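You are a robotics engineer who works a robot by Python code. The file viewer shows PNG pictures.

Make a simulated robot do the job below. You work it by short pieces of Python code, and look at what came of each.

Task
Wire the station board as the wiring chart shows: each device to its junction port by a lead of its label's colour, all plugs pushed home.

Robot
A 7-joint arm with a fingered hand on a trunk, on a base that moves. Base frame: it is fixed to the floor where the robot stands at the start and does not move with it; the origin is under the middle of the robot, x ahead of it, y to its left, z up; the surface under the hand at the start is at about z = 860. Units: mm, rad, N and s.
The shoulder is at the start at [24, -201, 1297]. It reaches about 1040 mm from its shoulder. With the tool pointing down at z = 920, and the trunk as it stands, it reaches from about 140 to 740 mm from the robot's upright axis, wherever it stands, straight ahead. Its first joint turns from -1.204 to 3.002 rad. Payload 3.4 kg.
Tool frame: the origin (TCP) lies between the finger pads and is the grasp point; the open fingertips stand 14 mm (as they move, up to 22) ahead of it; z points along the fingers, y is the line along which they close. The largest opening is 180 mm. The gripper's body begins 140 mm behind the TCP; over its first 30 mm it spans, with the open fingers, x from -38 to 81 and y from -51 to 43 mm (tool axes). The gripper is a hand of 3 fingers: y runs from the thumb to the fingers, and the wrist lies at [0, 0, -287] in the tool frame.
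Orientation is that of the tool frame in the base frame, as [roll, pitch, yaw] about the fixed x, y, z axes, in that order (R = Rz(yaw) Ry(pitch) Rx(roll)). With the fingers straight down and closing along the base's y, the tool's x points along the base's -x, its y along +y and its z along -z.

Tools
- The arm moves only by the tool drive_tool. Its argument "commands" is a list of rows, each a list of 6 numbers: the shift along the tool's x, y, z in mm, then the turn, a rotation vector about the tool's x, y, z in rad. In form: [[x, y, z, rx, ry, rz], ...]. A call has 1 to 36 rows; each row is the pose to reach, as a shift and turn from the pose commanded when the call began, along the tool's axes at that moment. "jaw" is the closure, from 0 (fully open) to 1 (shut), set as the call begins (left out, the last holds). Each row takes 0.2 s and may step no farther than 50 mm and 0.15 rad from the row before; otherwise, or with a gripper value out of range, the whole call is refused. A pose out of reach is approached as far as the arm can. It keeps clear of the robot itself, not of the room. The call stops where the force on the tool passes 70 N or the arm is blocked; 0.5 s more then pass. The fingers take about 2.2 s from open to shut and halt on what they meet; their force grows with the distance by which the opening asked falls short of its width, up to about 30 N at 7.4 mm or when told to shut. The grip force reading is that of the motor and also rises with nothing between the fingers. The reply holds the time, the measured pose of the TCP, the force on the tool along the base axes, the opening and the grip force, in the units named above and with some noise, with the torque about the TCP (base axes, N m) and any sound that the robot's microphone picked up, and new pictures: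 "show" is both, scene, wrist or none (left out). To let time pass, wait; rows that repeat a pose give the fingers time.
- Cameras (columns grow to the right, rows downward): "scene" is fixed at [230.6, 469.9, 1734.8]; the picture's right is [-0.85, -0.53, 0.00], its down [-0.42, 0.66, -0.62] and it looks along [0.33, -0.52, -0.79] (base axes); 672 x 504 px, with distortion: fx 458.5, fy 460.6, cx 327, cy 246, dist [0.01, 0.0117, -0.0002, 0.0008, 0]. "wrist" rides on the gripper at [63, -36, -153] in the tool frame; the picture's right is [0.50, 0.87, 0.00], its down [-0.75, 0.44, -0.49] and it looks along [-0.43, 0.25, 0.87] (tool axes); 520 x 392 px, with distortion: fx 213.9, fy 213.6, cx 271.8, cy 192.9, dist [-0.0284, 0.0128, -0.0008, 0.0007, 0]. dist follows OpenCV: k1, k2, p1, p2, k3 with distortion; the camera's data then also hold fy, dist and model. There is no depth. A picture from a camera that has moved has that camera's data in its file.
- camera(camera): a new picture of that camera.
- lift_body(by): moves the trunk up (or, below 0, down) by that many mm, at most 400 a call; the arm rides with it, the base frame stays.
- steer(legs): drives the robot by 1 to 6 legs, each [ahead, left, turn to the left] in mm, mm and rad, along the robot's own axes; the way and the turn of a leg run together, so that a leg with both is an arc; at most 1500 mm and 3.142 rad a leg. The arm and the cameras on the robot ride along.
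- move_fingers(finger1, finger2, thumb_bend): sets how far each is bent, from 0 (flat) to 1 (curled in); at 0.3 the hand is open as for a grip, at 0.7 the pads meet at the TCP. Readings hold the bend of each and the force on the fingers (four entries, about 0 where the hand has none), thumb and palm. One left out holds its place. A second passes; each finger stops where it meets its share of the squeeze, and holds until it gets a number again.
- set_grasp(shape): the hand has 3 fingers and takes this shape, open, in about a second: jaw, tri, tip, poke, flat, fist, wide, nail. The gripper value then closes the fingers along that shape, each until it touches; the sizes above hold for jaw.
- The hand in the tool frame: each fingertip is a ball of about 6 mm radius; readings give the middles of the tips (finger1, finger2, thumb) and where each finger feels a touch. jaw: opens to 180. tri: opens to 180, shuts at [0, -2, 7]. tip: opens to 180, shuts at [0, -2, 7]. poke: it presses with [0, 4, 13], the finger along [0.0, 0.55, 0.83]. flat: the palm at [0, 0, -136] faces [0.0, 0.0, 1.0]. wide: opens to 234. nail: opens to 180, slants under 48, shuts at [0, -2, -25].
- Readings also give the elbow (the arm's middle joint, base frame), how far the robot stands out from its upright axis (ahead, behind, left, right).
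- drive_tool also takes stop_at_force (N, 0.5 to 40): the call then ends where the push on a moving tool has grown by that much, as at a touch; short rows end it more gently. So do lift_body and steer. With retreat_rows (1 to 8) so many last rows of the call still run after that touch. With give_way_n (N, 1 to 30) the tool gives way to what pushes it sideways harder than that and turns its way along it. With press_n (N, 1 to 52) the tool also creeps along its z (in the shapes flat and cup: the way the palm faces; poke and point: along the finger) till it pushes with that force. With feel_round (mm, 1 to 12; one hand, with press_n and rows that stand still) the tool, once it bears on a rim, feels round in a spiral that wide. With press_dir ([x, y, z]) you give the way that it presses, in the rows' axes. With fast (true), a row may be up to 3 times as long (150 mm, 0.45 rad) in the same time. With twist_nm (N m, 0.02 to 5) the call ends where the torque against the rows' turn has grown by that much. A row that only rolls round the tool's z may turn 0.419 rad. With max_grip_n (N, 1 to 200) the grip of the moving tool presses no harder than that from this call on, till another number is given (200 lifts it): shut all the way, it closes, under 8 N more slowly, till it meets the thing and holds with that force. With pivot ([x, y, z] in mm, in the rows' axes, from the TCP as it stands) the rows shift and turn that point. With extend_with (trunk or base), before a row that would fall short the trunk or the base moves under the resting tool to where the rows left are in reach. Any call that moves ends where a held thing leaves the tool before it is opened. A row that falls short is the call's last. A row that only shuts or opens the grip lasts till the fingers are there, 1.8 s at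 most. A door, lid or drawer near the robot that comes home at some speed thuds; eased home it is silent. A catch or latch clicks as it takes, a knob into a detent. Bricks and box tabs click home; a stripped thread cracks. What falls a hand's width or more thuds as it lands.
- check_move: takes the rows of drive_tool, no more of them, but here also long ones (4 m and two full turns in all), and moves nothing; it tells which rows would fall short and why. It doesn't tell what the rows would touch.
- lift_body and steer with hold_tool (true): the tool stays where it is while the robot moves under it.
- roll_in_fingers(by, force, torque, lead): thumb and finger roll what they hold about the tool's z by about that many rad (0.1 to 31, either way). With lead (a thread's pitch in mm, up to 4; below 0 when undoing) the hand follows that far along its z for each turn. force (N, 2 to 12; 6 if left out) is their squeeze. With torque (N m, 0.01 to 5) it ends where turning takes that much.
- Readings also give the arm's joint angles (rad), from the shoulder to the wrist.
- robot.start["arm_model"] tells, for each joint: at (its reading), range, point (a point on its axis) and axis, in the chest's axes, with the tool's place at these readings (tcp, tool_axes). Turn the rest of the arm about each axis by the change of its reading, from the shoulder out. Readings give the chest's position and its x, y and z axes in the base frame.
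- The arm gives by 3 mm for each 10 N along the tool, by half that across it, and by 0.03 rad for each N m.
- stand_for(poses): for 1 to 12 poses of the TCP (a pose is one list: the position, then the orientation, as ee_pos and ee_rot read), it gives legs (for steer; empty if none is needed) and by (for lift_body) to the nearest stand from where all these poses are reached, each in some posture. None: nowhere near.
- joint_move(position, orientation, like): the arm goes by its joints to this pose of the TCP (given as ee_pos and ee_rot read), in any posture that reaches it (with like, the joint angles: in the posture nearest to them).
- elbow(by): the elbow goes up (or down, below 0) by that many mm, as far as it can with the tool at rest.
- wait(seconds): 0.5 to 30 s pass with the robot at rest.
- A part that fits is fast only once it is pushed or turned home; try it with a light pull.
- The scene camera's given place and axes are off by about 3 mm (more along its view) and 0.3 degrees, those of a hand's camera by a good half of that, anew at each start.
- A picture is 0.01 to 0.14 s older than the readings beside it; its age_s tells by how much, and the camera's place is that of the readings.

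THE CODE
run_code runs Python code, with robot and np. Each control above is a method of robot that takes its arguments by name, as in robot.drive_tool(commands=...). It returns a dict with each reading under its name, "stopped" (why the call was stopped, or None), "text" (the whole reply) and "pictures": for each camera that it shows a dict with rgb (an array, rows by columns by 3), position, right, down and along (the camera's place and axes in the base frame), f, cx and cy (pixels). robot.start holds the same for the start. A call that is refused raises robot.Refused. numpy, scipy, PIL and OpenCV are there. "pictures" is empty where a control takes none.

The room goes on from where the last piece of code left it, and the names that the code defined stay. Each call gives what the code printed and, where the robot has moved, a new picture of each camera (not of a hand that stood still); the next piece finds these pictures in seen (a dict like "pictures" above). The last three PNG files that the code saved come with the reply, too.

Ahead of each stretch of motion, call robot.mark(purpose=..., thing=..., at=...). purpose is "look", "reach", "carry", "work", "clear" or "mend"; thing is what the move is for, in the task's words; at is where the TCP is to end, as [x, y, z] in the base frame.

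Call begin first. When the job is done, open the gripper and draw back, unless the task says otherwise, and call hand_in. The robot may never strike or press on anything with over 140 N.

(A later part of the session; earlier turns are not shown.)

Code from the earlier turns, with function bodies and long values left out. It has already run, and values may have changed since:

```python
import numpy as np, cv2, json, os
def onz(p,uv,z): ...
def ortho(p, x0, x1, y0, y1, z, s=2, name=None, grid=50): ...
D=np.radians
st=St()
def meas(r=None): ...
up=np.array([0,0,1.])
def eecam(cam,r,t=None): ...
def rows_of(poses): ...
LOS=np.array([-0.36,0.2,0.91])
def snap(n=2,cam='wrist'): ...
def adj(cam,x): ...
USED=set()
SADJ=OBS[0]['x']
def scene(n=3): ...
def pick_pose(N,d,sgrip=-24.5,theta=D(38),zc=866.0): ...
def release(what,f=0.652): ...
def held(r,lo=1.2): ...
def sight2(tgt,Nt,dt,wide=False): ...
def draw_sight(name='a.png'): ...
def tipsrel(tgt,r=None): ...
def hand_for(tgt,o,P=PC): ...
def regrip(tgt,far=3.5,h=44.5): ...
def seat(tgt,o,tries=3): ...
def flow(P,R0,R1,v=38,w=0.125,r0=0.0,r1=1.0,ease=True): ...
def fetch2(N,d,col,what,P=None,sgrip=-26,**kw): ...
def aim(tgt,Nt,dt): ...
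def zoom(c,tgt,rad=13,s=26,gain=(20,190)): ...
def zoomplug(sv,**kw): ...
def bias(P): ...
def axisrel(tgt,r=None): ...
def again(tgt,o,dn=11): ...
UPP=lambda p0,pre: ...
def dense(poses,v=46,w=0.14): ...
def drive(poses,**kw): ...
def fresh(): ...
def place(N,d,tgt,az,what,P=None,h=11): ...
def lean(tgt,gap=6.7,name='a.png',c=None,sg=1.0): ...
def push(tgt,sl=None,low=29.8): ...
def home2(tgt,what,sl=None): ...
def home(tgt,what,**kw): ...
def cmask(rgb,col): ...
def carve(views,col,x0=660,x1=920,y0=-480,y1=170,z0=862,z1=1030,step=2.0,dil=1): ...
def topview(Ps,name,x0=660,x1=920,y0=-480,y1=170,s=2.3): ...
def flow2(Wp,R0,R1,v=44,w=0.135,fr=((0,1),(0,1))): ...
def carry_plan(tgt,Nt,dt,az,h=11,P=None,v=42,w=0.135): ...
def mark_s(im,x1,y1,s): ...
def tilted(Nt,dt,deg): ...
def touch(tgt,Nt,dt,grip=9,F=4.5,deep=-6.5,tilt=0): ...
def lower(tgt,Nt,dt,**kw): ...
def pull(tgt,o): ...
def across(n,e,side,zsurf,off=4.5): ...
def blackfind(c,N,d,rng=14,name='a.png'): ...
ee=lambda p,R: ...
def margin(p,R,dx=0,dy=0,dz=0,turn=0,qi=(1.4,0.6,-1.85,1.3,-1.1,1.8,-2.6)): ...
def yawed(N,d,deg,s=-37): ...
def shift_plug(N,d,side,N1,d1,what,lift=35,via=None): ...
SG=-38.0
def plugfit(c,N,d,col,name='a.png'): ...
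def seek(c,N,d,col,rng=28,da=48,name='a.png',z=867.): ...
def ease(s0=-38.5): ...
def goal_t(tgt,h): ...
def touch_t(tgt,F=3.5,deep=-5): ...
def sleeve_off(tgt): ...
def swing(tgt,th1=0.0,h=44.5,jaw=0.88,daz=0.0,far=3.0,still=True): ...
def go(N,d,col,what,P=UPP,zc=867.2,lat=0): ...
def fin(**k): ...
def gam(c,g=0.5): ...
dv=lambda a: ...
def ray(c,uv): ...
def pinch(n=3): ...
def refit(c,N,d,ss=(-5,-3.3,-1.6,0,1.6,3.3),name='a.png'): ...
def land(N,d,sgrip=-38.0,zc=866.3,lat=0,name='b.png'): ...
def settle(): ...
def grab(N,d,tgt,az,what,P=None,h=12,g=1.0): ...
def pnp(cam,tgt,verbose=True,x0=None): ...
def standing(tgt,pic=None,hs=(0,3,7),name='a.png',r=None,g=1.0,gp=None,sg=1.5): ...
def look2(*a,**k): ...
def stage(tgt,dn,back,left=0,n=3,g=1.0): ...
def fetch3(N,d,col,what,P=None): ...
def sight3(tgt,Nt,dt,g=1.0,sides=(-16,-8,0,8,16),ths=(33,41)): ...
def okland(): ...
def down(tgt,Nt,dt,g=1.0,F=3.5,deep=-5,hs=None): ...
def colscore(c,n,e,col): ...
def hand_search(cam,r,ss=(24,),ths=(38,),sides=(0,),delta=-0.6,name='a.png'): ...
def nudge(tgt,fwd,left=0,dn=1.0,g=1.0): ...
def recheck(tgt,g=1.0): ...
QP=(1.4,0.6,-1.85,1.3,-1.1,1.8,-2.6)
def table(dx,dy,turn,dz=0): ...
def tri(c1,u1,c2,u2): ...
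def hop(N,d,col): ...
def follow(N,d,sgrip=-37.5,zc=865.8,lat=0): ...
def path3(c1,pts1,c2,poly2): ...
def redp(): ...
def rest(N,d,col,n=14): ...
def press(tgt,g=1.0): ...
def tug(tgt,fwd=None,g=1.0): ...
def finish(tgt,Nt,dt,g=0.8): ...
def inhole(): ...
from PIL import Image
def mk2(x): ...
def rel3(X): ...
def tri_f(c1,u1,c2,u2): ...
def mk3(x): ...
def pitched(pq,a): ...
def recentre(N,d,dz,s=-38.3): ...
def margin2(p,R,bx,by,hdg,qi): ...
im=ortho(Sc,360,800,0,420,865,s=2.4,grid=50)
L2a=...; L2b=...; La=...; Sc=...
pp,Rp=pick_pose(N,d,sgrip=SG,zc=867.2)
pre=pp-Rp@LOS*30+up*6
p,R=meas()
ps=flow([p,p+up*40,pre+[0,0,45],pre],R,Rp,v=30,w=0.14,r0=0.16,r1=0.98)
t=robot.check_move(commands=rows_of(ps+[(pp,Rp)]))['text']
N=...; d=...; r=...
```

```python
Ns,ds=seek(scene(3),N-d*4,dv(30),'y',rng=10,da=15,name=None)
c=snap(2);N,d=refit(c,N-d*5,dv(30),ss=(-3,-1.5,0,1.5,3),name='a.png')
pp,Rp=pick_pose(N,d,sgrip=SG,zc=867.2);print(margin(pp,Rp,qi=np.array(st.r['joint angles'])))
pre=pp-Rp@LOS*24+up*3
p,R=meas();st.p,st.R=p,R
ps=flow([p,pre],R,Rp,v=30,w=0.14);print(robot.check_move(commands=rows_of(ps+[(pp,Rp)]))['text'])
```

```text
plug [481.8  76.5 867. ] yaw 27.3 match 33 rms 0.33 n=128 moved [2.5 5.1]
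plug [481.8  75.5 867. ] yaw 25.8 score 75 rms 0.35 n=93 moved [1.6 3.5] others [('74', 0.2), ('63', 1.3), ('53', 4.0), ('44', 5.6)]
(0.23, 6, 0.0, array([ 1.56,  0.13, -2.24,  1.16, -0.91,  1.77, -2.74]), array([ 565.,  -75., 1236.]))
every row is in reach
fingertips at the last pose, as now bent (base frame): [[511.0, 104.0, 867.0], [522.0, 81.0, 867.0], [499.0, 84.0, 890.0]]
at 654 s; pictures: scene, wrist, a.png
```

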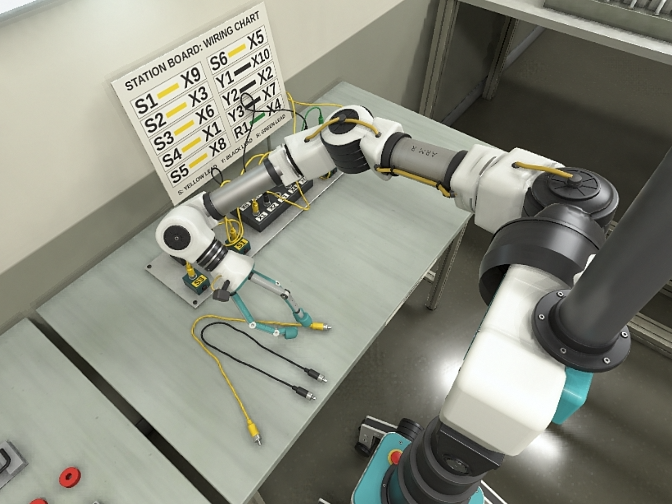

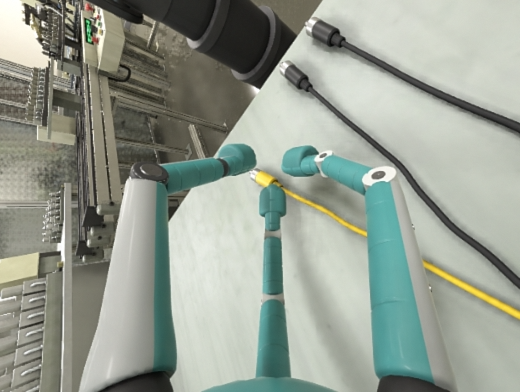

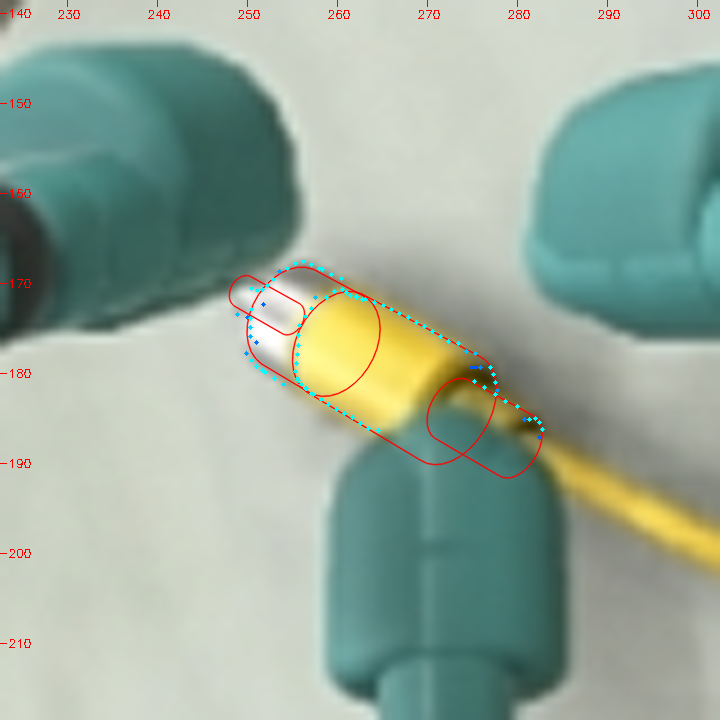

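```python
r=drive(ps,show='wrist');c=eecam(r['pictures']['wrist'],r);st.cam=c;N,d=refit(c,N,d,name='a.png')
N,d=land(N,d,sgrip=-38.6,zc=866.0);print(okland())
```

```text
plug [481.8  74.6 867. ] yaw 25.4 score 97 rms 0.30 n=108 moved [ 0.1 -0.9] others [('97', 0.0), ('97', 0.0), ('95', 0.1), ('77', 1.6), ('51', -4.4)]
landed 656.3 [516.8, 92.1, 876.8] [-0.3, 0.3, 3.5] [1.2, 1.1] [[11.2, 10.5, 15.8], [-10.9, 10.8, 14.7], None]
plug [480.   76.6 867. ] yaw 22.8 score 49 rms 0.35 n=70 moved [-1.8  2. ] others [('39', 1.2), ('29', -0.9), ('15', -3.7), ('15', -3.3)]
tips in plug frame [[-37.7, 13.1, -0.1], [-40.4, -13.7, -0.4], [-20.7, -1.5, 22.2]]
True
at 657 s; pictures: scene, wrist, a.png, b.png
```

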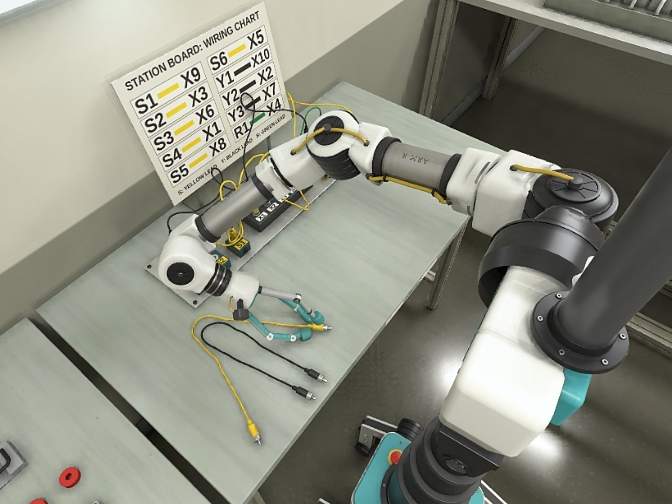

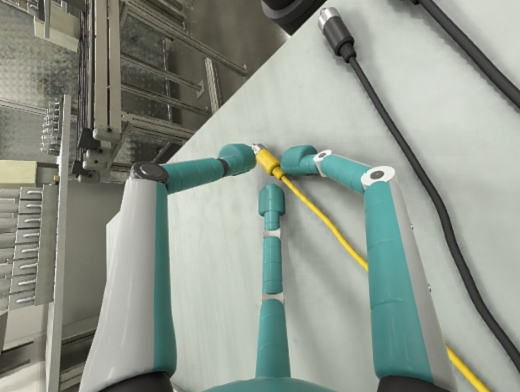

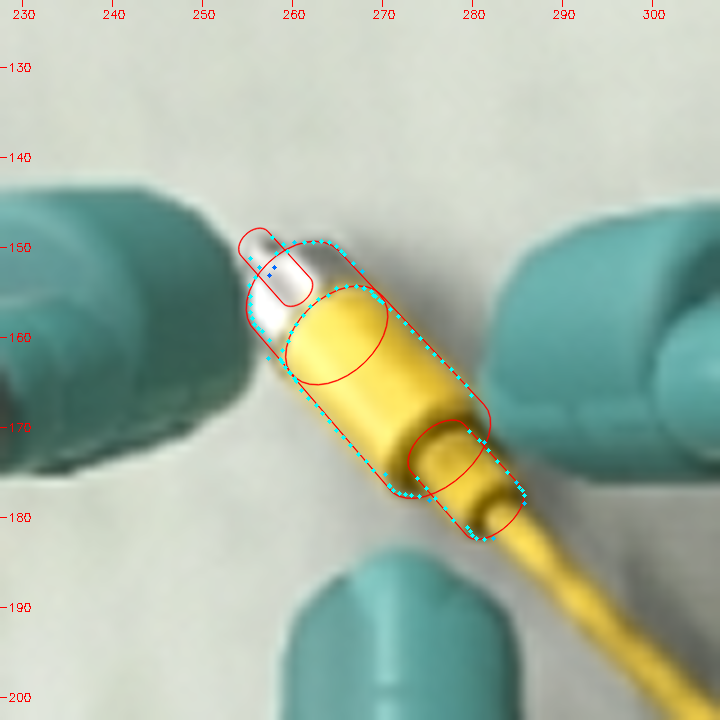

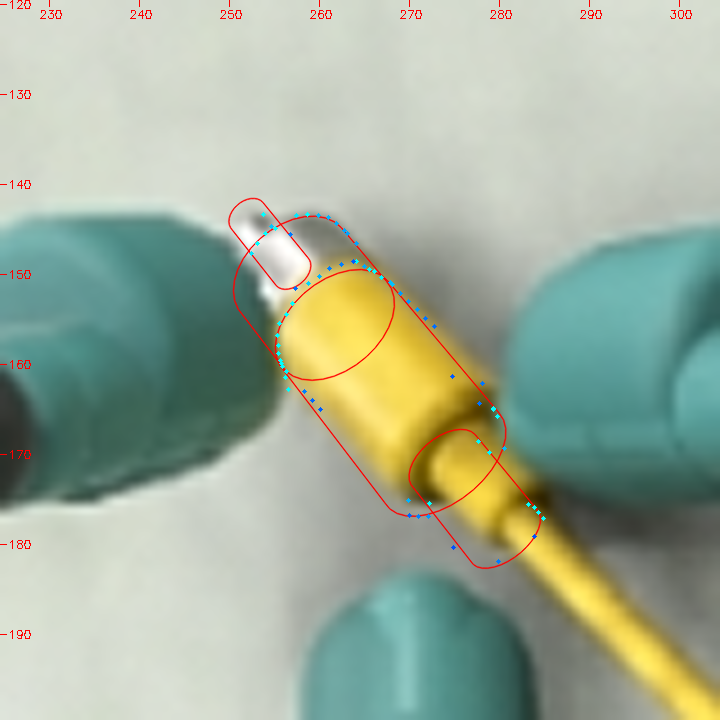

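```python
def pinch_report():
    p,R=meas();T=np.array(st.r['fingertips'][:2]);C=np.array(st.r['touch'][:2]);Bp=np.array([d,np.cross(d,up),up]).T
    print('hw %.1f'%(np.linalg.norm(T[0]-T[1])/2),'tips z',(T@R.T+p)[:,2].round(1),'touch-tip (along,lat,up)',((C-T)@R.T@Bp).round(1).tolist(),'ff',st.r['finger forces'][:2])
r=drive([(st.p-up*1.0+np.cross(d,up)*0.7,st.R)],show='wrist');print(r['ee_pos'],r['force'],r['finger forces'][:2])
c=eecam(r['pictures']['wrist'],r);N,d=refit(c,N+np.cross(d,up)*1.0,dv(26),ss=(-1.5,0,1.5),name='b.png')
p,R=meas();st.T=(np.array(r['fingertips'])@R.T+p-N)@np.array([d,np.cross(d,up),up]).T;print(st.T.round(1).tolist(),okland())
if okland(): pinch(3);pinch_report()
```

```text
[518.1, 92.7, 878.6] [0.7, 0.3, 4.9] [2.5, 2.5]
plug [480.3  75.7 867. ] yaw 27.2 score 85 rms 0.30 n=98 moved [ 0.7 -1.8] others [('83', -0.1), ('77', 0.7)]
[[-40.7, 12.0, 1.0], [-39.0, -14.9, 0.7], [-22.1, -2.2, 24.0]] True
   661.6 [0.68, 0.68, 0.63] [3.7, 3.6] [[8.7, 6.2, 7.1], [-8.3, 5.8, 7.0]] [[6.4, 7.5, 8.6], [-5.5, 7.1, 9.3], None] z [866.4 866.7] Fz 1.98
hw 8.5 tips z [866.4 866.7] touch-tip (along,lat,up) [[0.4, -2.3, -1.9], [0.9, 2.8, -2.4]] ff [3.7, 3.6]
at 662 s; pictures: scene, wrist, b.png
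```

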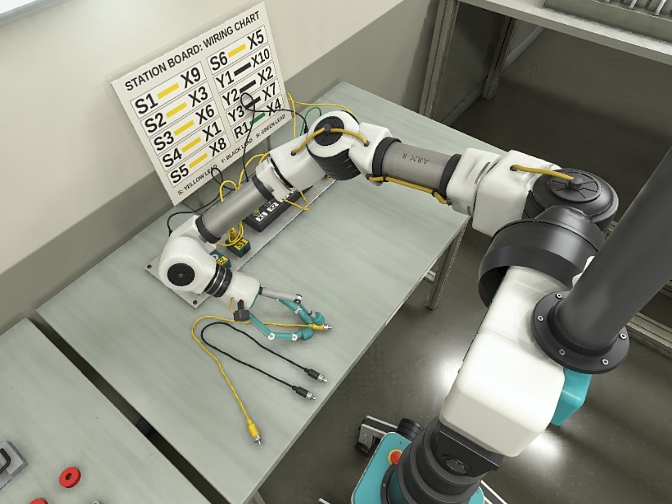

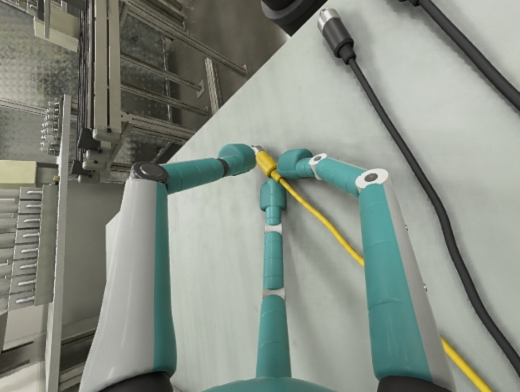

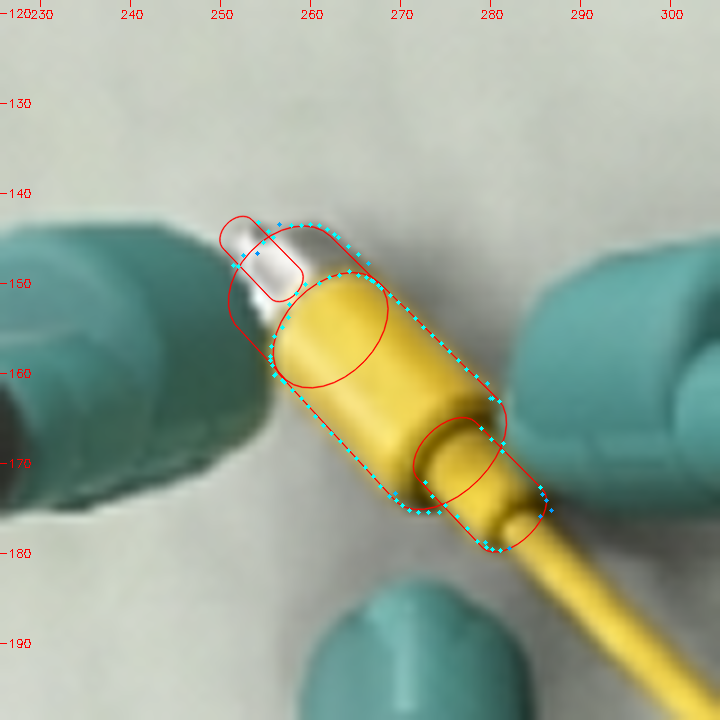

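```python
P=dict(via=[np.array([540,96,930.]),np.array([625,92,990.]),np.array([715,82,995.])],last=(-22,1,22),fr=((0,.03,.88,1),(0,0,1,1)),v=38)
Nt,dt=grab(N,d,'S2',D(2),'yellow plug to S2',P=P,g=0.8)
```

```text
half width 8.5 centre 0.2 tips z [866.4 866.7] landing z 867.8
expected side 1
carried 665.3 None [776.2, 77.2, 959.6] ff [2.6, 2.7, 0.0, 0.0, 0.0, 0.0] [[9.1, 8.1, 7.2], [-8.0, 7.9, 7.4], [-0.6, -21.6, 7.6]] [[3.9, 7.8, 7.1], [-4.4, 8.1, 6.7], None] q [1.812, 0.548, -1.95, 1.871, -2.169, 1.169, -1.625]
score 61 (colour 65) N [ -3.32 -14.51  37.7 ] theta 34.5 side -5.9 tip [ -4.34 -20.15  45.89] off x 0.0 n -1.3 s -38.0 rms 0.28 n=68
score 61 (colour 65) N [ -2.28 -15.38  35.94] theta 37.7 side -4.1 tip [ -2.99 -21.48  43.83] off x -0.2 n -1.0 s -37.1 rms 0.25 n=67
score 60 (colour 65) N [ -2.24 -15.41  35.92] theta 37.8 side -4.0 tip [ -2.94 -21.52  43.8 ] off x -0.2 n -1.0 s -37.1 rms 0.25 n=68
pnp [ 0.31  2.1  -0.84  3.3  -0.41  3.59] {'S2': 0.01} TCP shift [ 0.59  2.86 -1.01]
tip - socket [ 3.9 -2.3 13.7] pin dir [ 0.06 -0.12 -0.99] 2.3 s
at 665 s; pictures: scene, wrist, a.png
```

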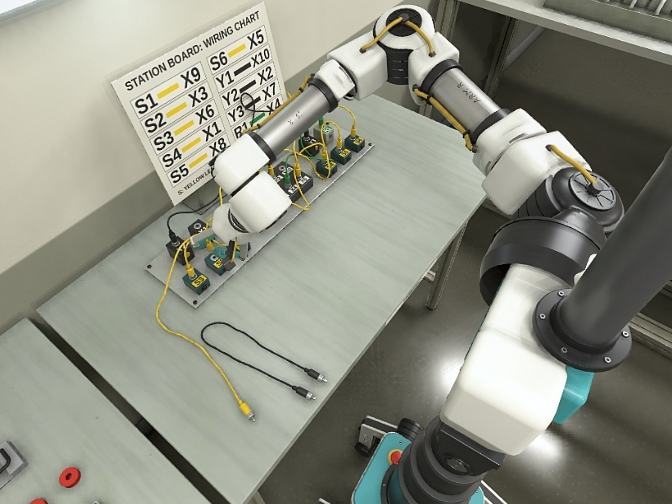

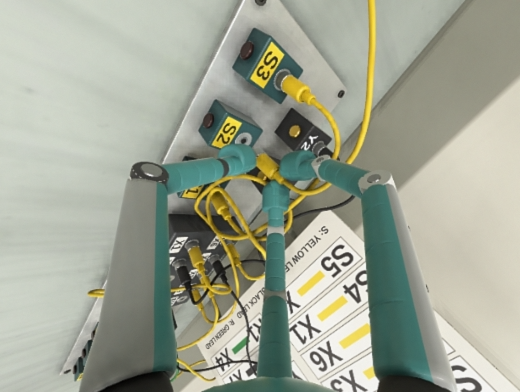

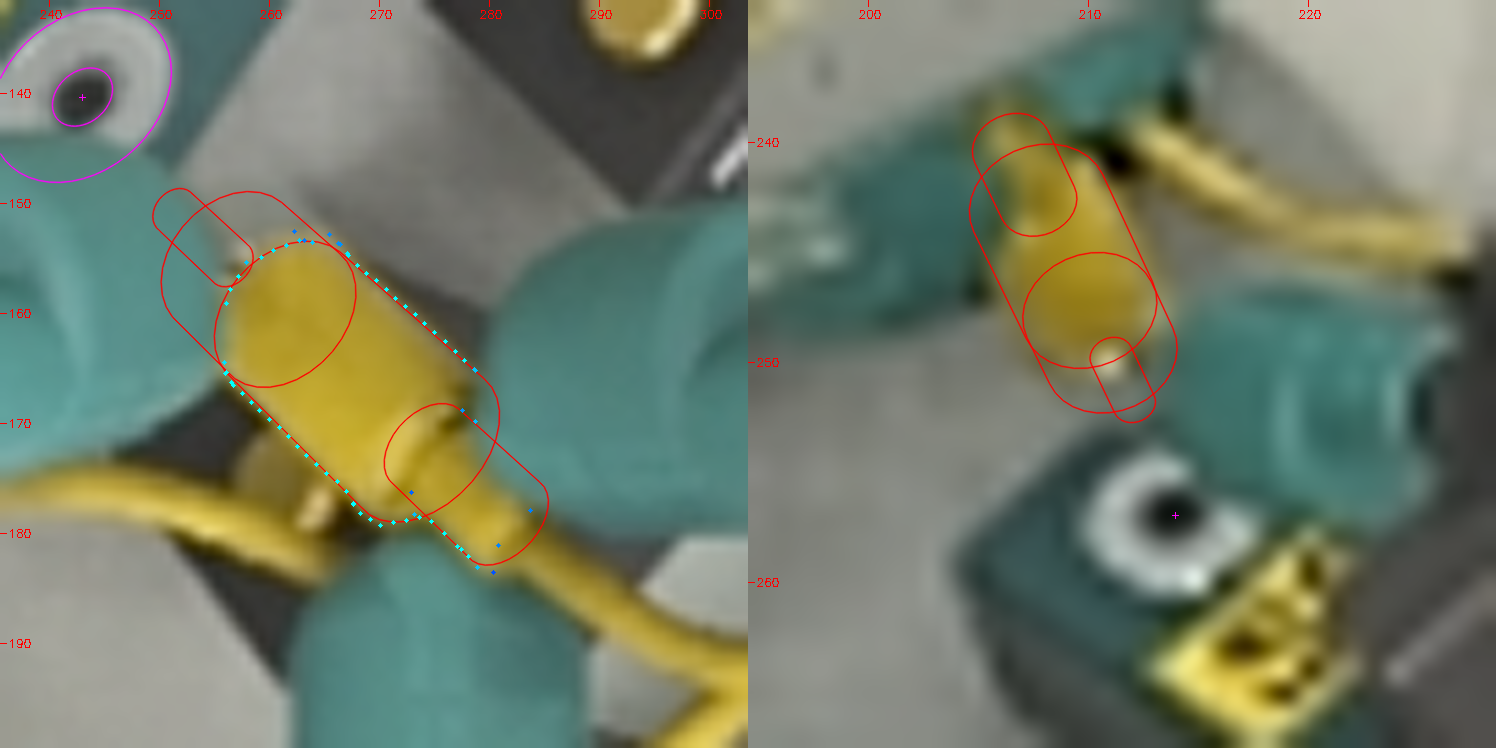

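```python
r=down('S2',Nt,dt,g=0.8);print(inhole())
```

```text
touched 667.5 None [774.9, 76.0, 943.2] F [0.5, 0.0, 2.0] ff [2.7, 2.7, 0.1, 0.0, 0.0, 0.0] [[9.1, 8.1, 7.2], [-8.6, 9.4, 6.8], [-0.6, -21.6, 7.6]]
tip - socket by the readings [ 0.1  0.7 -3.7] []
   pinch rel socket (toward hand, left, up) [-1.6  0.1 45.2] half width 8.8 F [0.5, 0.0, 2.0] ff [2.7, 2.7] 0.0 []
score 64 (colour 71) N [ -3.07 -13.72  36.21] theta 36.6 side -5.2 tip [ -3.98 -19.66  44.2 ] off x 0.1 n -0.6 s -37.0 rms 0.29 n=71
score 64 (colour 71) N [ -3.06 -13.72  36.22] theta 36.6 side -5.2 tip [ -3.97 -19.65  44.22] off x 0.1 n -0.6 s -37.0 rms 0.29 n=71
score 64 (colour 71) N [ -3.24 -13.58  36.61] theta 36.1 side -5.5 tip [ -4.2  -19.44  44.65] off x 0.1 n -0.6 s -37.2 rms 0.31 n=72
pnp [ 0.09  1.85 -0.5   1.86 -0.42  2.65] {'X3': 0.03} TCP shift [ 0.33  2.34 -0.59]
by the picture: tip (toward hand, left, up) [ 0.7  0.6 -1.5] sleeve [-0.5 -0.1 44.4]
True
at 668 s; pictures: scene, wrist, b.png
```

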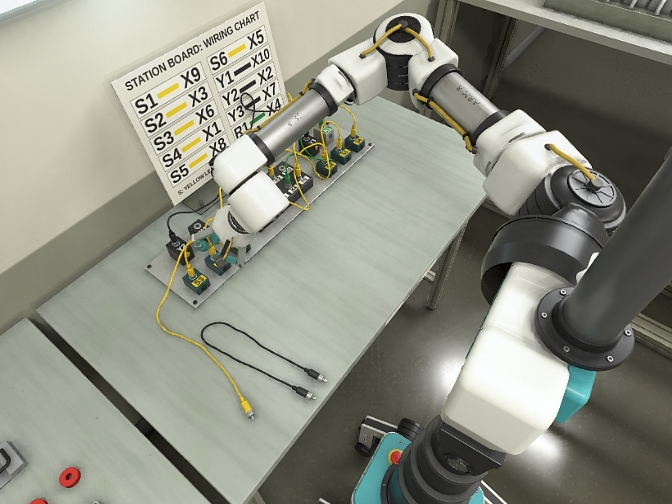

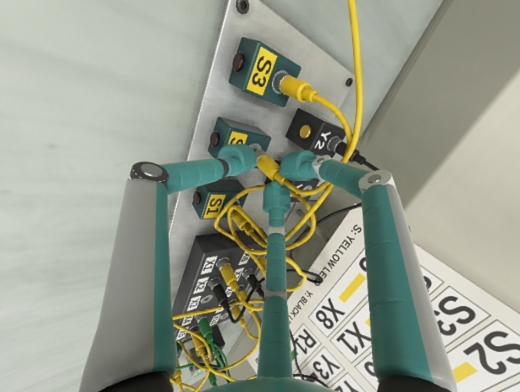

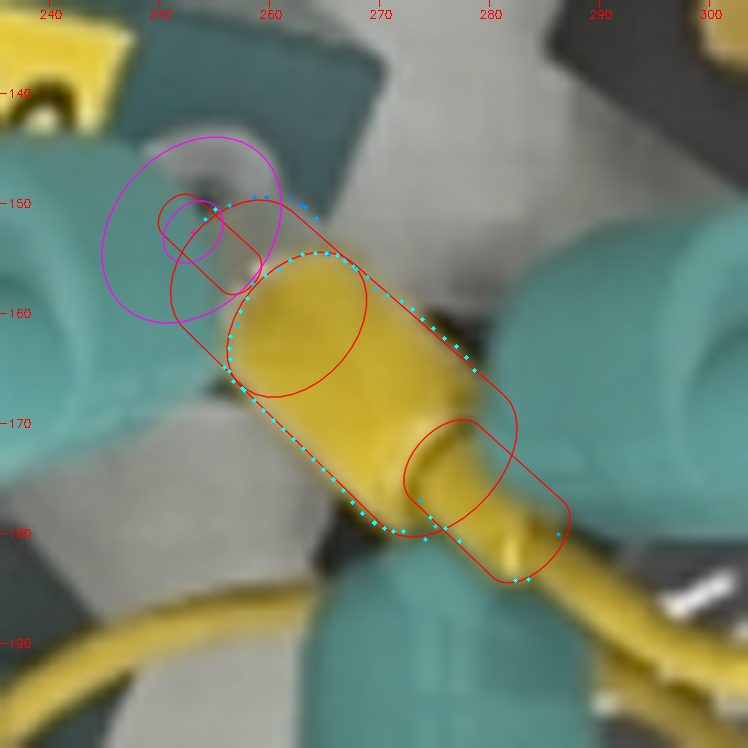

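```python
redp();st.o=tipsrel('S2')
fin(finger1=0.703,finger2=0.703);st.o=o=tipsrel('S2')
def tt():
    hd=np.array([-np.cos(st.az),np.sin(st.az),0]);B=np.array([hd,np.cross(up,-hd),up]).T
    T=np.array(st.r['fingertips'][:2]);C=st.r.get('touch');p,R=meas()
    if C and C[0] and C[1]:print('   touch - tip',((np.array(C[:2])-T)@R.T@B).round(1).tolist())
tt()
if held(st.r,2.5):
    robot.mark(purpose='work',thing='press the plug home in S2',at=[float(v) for v in st.p-up*14])
    e0=(o[0]+st.sl[0])/2;o=stage('S2',8.0,float(np.clip(1.8-0.8*e0,0.5,4.5)),left=float(np.clip(-0.4*(o[1]+st.sl[1]),-2.5,2.5)),g=0.8);tt()
```

```text
pinch rel socket (toward hand, left, up) [-1.4 -0.1 45.4] half width 8.8 F [0.5, 0.0, 2.0] ff [2.7, 2.7] 0.0 []
   669.2 [0.69, 0.68, 0.63] [4.0, 3.8] [[7.0, 5.9, 8.1], [-7.8, 5.8, 8.0]] [[4.5, 4.8, 8.5], [-5.0, 4.0, 8.4], None] z [938.6 937.1] Fz 2.18
   pinch rel socket (toward hand, left, up) [-0.2 -2.1 40.7] half width 7.4 F [-0.1, 0.4, 0.0] ff [4.0, 3.8] 0.0 []
   touch - tip [[1.0, -2.3, -1.2], [0.8, 3.1, -1.1]]
670.1 None [[7.0, 5.9, 8.1], [-7.9, 6.9, 7.7]]
   pinch rel socket (toward hand, left, up) [ 1.2 -1.  37.2] half width 7.5 F [0.2, 0.5, 7.2] ff [6.4, 7.0] 0.1 []
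pnp [ 0.21  1.85 -0.36  1.38 -0.72  3.03] {'X3': 0.04} TCP shift [ 0.51  2.32 -0.38]
score 38 gap 3.9 rms 0.41 sleeve (toward hand, left, up) [ 3.8  0.  39.7]
   touch - tip [[-0.7, -2.7, -1.0], [-0.5, 3.0, -1.4]]
at 670 s; pictures: scene, wrist, a.png
```

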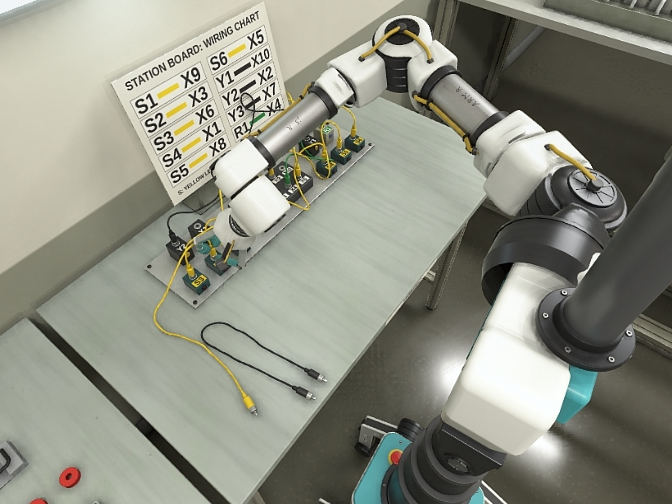

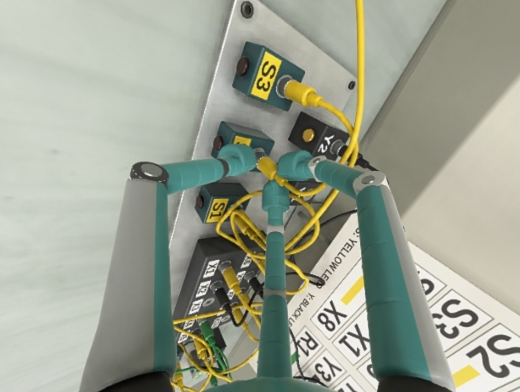

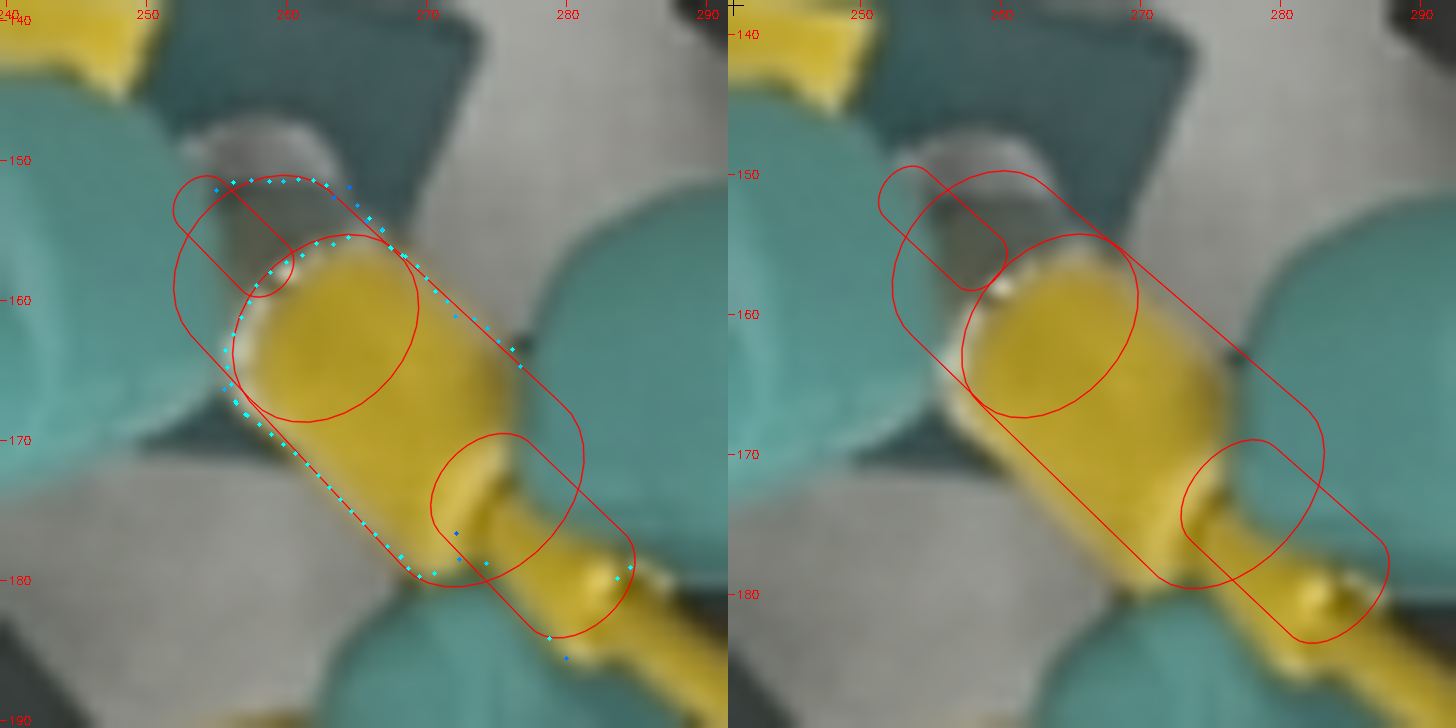

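```python
o=stage('S2',7.5,1.1,left=0.3,n=4,g=0.8);tt()
if not st.snap and held(st.r,2) and st.r['force'][2]<16 and abs(o[0])<4 and abs(o[1])<3.5:
    o=stage('S2',4.5,float(np.clip(1.3-0.6*o[0],0.2,3.5)),left=float(np.clip(-0.3*o[1],-1,1)),g=0.8);tt()
if st.snap:
    if st.r['force'][2]<8: stage('S2',3.5,1.0,g=0.8)
    tug('S2',g=0.8)
```

```text
671.3 None [[8.6, 8.2, 7.4], [-7.0, 10.1, 8.2]]
   pinch rel socket (toward hand, left, up) [-0.6  1.2 33.4] half width 7.8 F [-0.5, -0.1, 10.6] ff [6.0, 6.4] 0.0 ['heard: snap']
pnp [ 0.21  1.96 -0.61  2.41 -0.51  3.14] {'X3': 0.02} TCP shift [ 0.49  2.56 -0.73]
score 45 gap -0.6 rms 0.38 sleeve (toward hand, left, up) [ 2.4  1.8 35.3]
   touch - tip [[-0.2, -2.7, -3.8], [0.9, 2.4, -2.4]]
   pinch rel socket (toward hand, left, up) [-2.  -0.6 40.1] half width 8.0 F [0.7, 0.0, -2.8] ff [2.4, 2.2] 0.0 []
pnp [ 0.1   2.22 -1.26  4.72  0.28  3.09] {'X3': 0.03} TCP shift [ 0.29  3.07 -1.62]
score 44 gap 0.1 rms 0.25 sleeve (toward hand, left, up) [ 0.6  0.3 36.1]
at 673 s; pictures: scene, wrist, a.png, c.png
```

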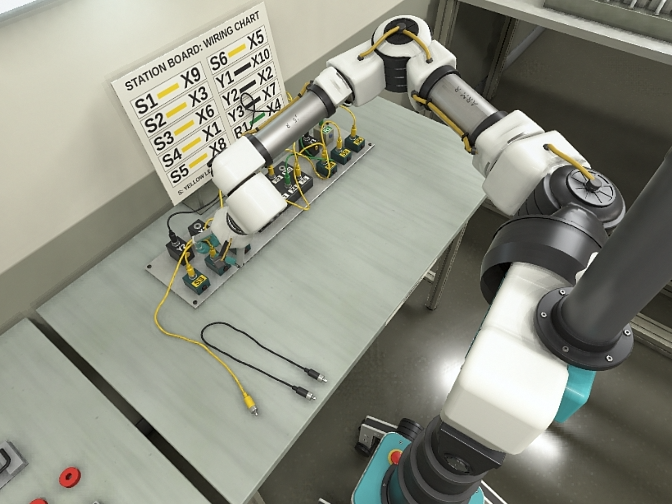

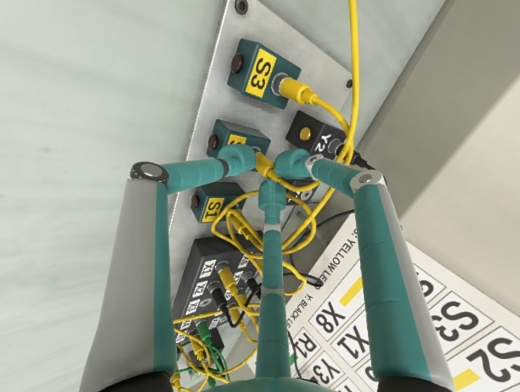

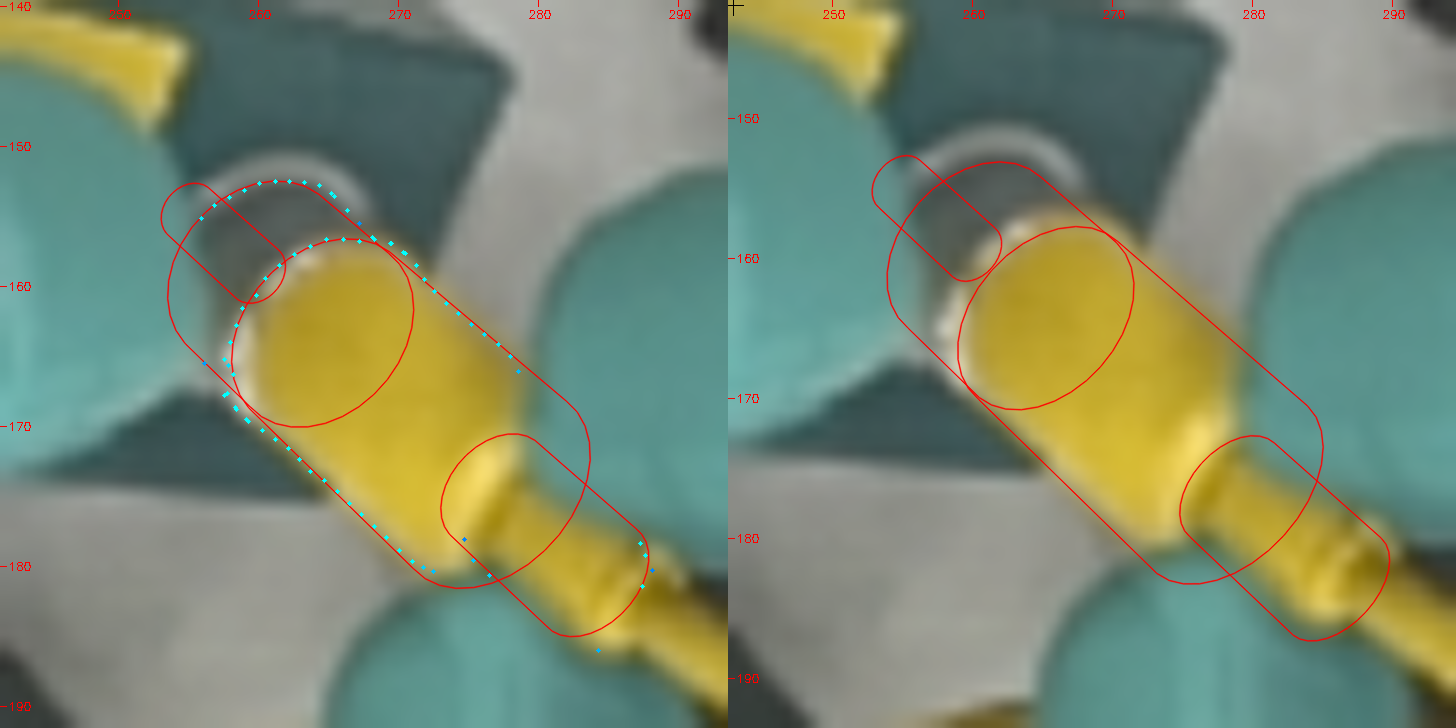

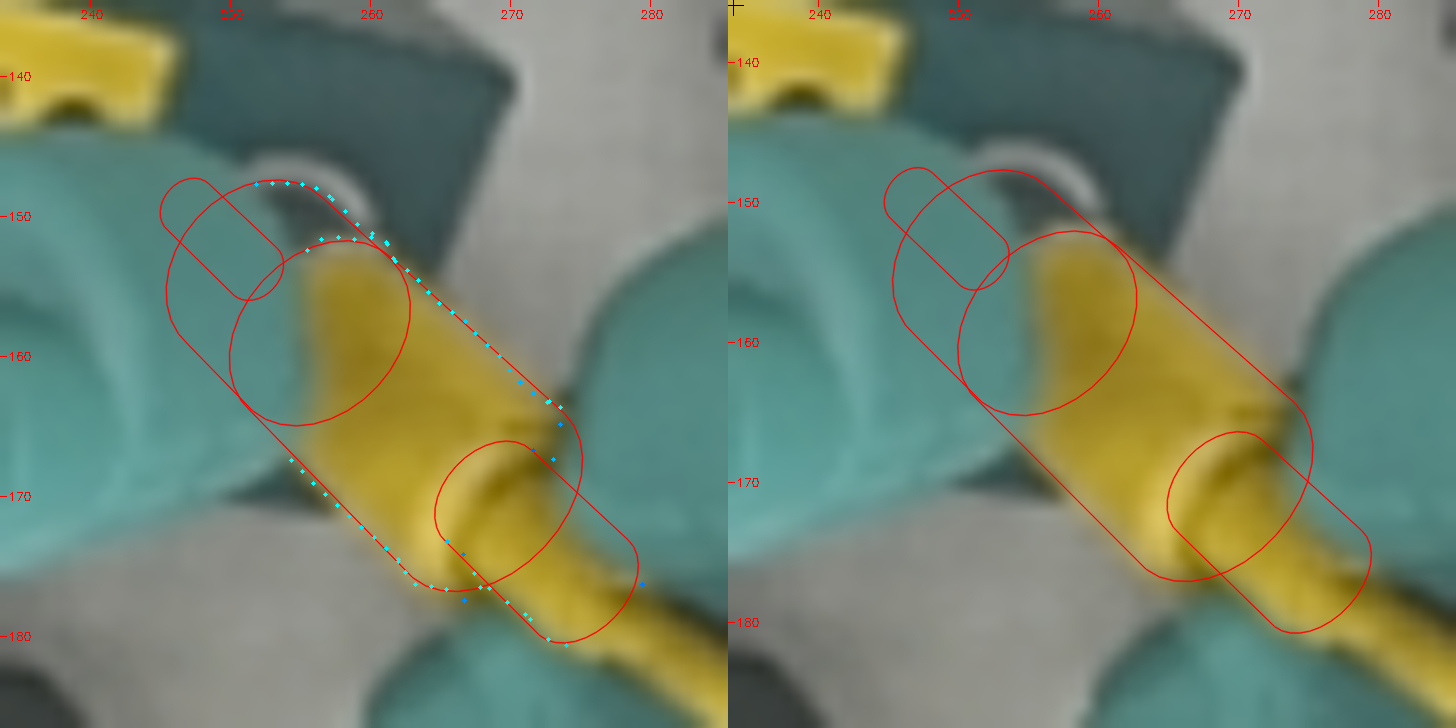

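```python
USED.add('S2')
Sc=scene(2);N0=onz(Sc,[254.5,411.5],867.);print(N0)
N,d=seek(Sc,N0,dv(-18),'y',rng=20,da=25,name=None)
release('plug in S2',0.662)
N,d=rest(N,d,'y')
print(margin(*pick_pose(N,d,sgrip=SG,zc=867),qi=QP))
N,d=fetch3(N,d,'y','second plug of the yellow lead, for X3',P=lambda p,pre:[p-st.R[:,2]*100+up*50,pre+[50,0,140]])
```

```text
[502.79 298.83 867.  ]
plug [503.9 298.6 867. ] yaw -25.0 match 35 rms 0.39 n=143 moved [ 1.1 -0.2]
open [[13.2, 6.8, 7.8], [-13.3, 7.1, 8.2], [-0.6, -21.6, 7.6]] [0.0, 0.1, 0.0, 0.0, 0.0, 0.0]
plug [503.8 298.6 867. ] yaw -24.8 match 36 rms 0.38 n=142 moved [-0.  -0.1]
plug [503.8 298.5 867. ] yaw -24.7 match 36 rms 0.37 n=144 moved [-0.  -0.1]
(0.5, 6, 0.0, array([ 1.27,  0.19, -1.77,  1.05, -0.85,  1.51, -2.01]), array([ 542.,  -93., 1144.]))
hover 677.2 None [557.6, 285.5, 900.3] [0.8, 0.5, 0.5] q [1.267, 0.168, -1.689, 1.004, -0.894, 1.571, -1.977]
plug [498.  295.6 867. ] yaw -20.1 match 37 rms 0.35 n=87 moved [-5.8 -2.9]
plug [503.8 295.2 867. ] yaw -23.1 score 81 rms 0.37 n=110 moved [ 5.7 -0.4] others [('72', 0.7), ('62', 2.8), ('44', 5.5), ('40', 6.4), ('34', 8.8)]
at 677 s; pictures: scene, wrist, a.png
```

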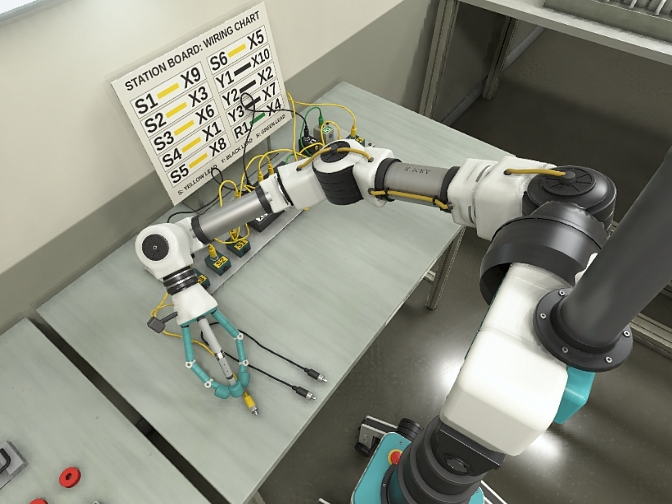

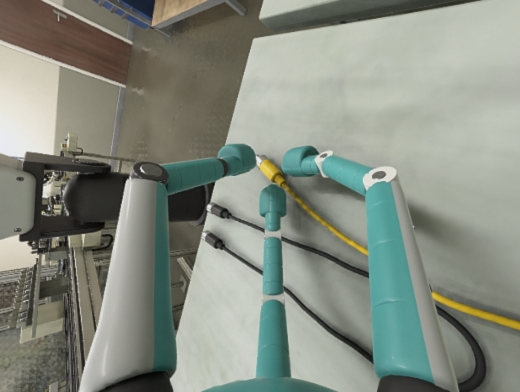

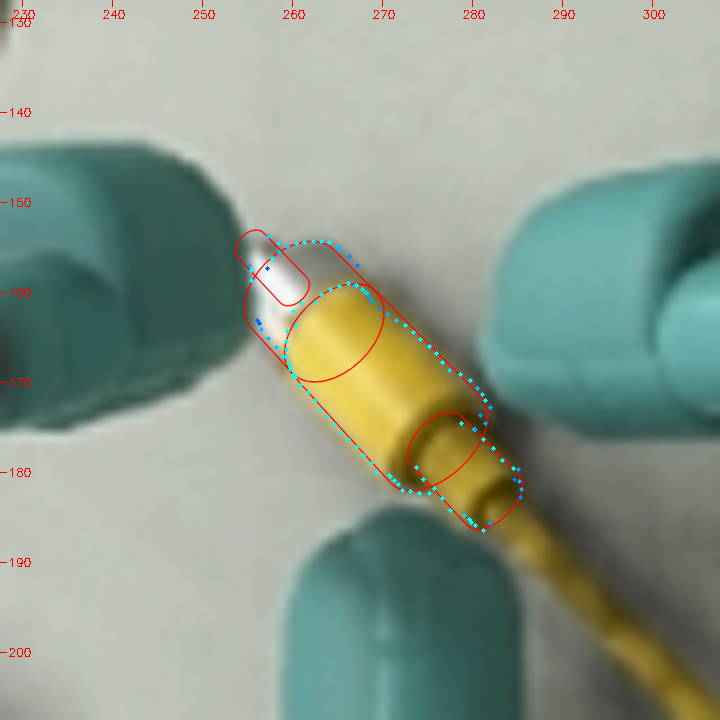

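```python
N,d=land(N,d,sgrip=-39.2,zc=866.2);print(okland())
if okland() and st.r['force'][2]>3.2 and min(st.r['finger forces'][:2])>1.2: pinch(3);pinch_report()
```

```text
landed 678.6 [540.0, 279.5, 877.2] [0.1, -0.9, 1.0] [0.7, 0.8] [[10.4, 9.9, 14.9], [-10.9, 10.3, 14.7], None]
plug [502.  295.5 867. ] yaw -23.9 score 66 rms 0.30 n=89 moved [-1.7  0.3] others [('66', -0.0), ('66', 0.0), ('63', -0.1), ('40', -3.1)]
tips in plug frame [[-39.9, 13.9, 0.5], [-39.8, -12.1, 0.8], [-21.9, -0.2, 22.5]]
True
at 679 s; pictures: scene, wrist, b.png
```

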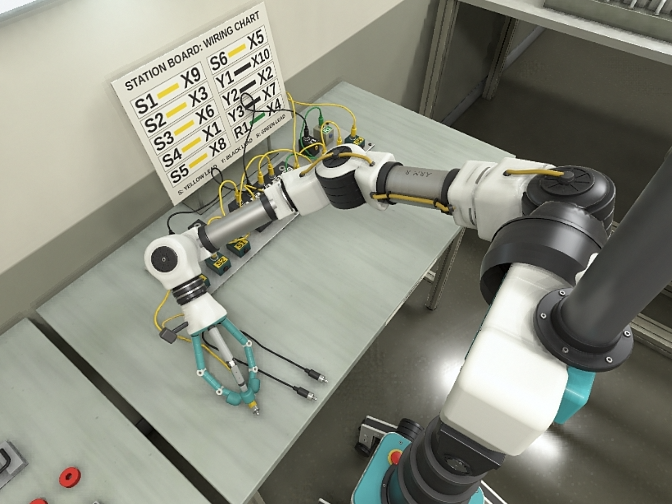

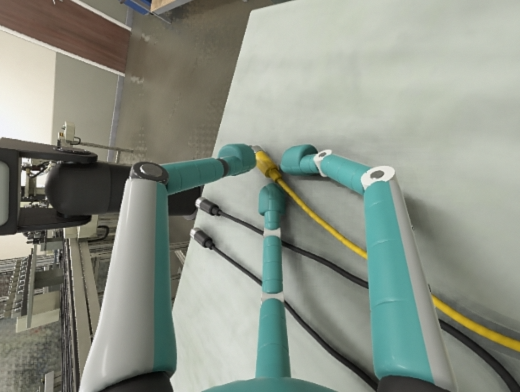

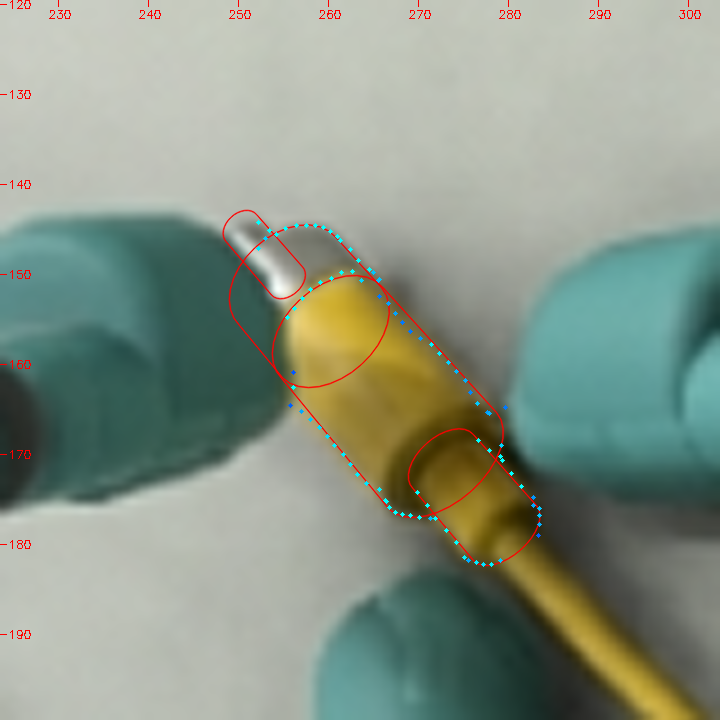

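```python
r=drive([(st.p-up*1.7-np.cross(d,up)*0.5,st.R)]);print(r['ee_pos'],r['force'],r['finger forces'][:2])
p,R=meas();st.T=(np.array(r['fingertips'])@R.T+p-N)@np.array([d,np.cross(d,up),up]).T;print(st.T.round(1).tolist(),okland())
if okland() and np.mean(r['finger forces'][:2])>1.3: pinch(3);pinch_report()
```

```text
[539.9, 279.5, 877.5] [-0.1, 1.3, 5.1] [2.9, 2.0]
[[-40.0, 14.7, -0.4], [-41.1, -12.6, -0.2], [-21.9, -0.2, 22.8]] True
   683.5 [0.68, 0.68, 0.63] [1.9, 1.3] [[9.6, 4.7, 6.9], [-9.5, 5.0, 8.2]] [[9.3, 9.2, 10.9], [-5.9, 7.2, 13.2], None] z [866.9 865.9] Fz 2.98
   685.1 [0.7, 0.69, 0.63] [0.1, 0.1] [[5.8, 3.1, 6.8], [-7.7, 0.7, 7.1]] None z [869.3 871.1] Fz 1.15
   686.3 [0.69, 0.69, 0.63] [0.1, 0.2] [[7.2, 4.6, 8.0], [-7.9, 2.0, 7.6]] None z [867.5 869.8] Fz -0.28
Traceback (most recent call last):
  File "code289", line 3, in <module>
    if okland() and np.mean(r['finger forces'][:2])>1.3: pinch(3);pinch_report()
                                                                  ~~~~~~~~~~~~^^
  File "code282", line 2, in pinch_report
    p,R=meas();T=np.array(st.r['fingertips'][:2]);C=np.array(st.r['touch'][:2]);Bp=np.array([d,np.cross(d,up),up]).T
                                                             ~~~~^^^^^^^^^
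KeyError: 'touch'
at 686 s; pictures: scene, wrist
```

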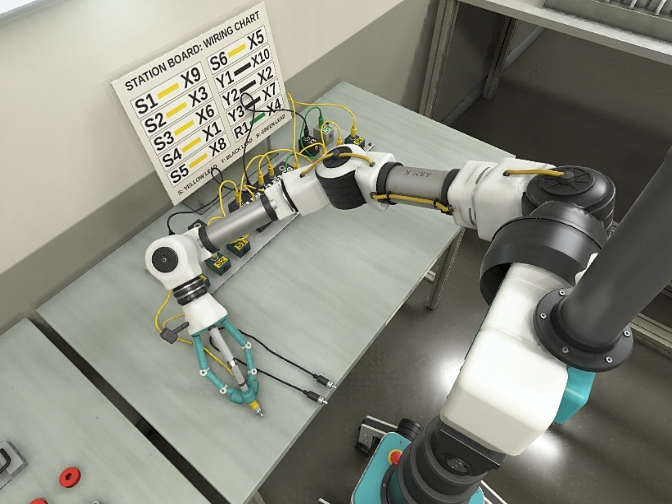

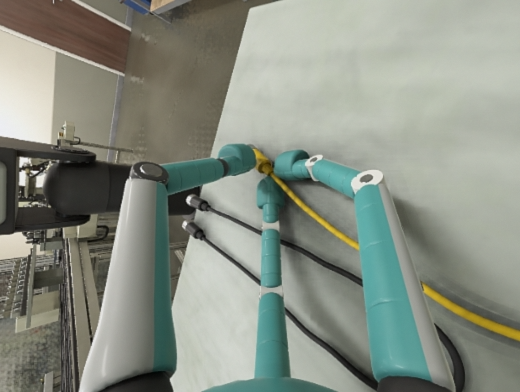

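```python
Sc=adj(seen['scene'],SADJ);im=ortho(Sc,340,820,60,420,865,s=2.4,grid=50);Image.fromarray(np.uint8(im)).save('a.png')
Wc=eecam(seen['wrist'],st.r);im=ortho(Wc,340,820,60,420,865,s=2.4,grid=50);Image.fromarray(np.uint8(im)).save('b.png')
print(st.r['time'],st.r['joint angles'])
```

```text
686.3 [1.236, 0.175, -1.707, 1.023, -0.925, 1.559, -2.005]
at 686 s; pictures: a.png, b.png
```

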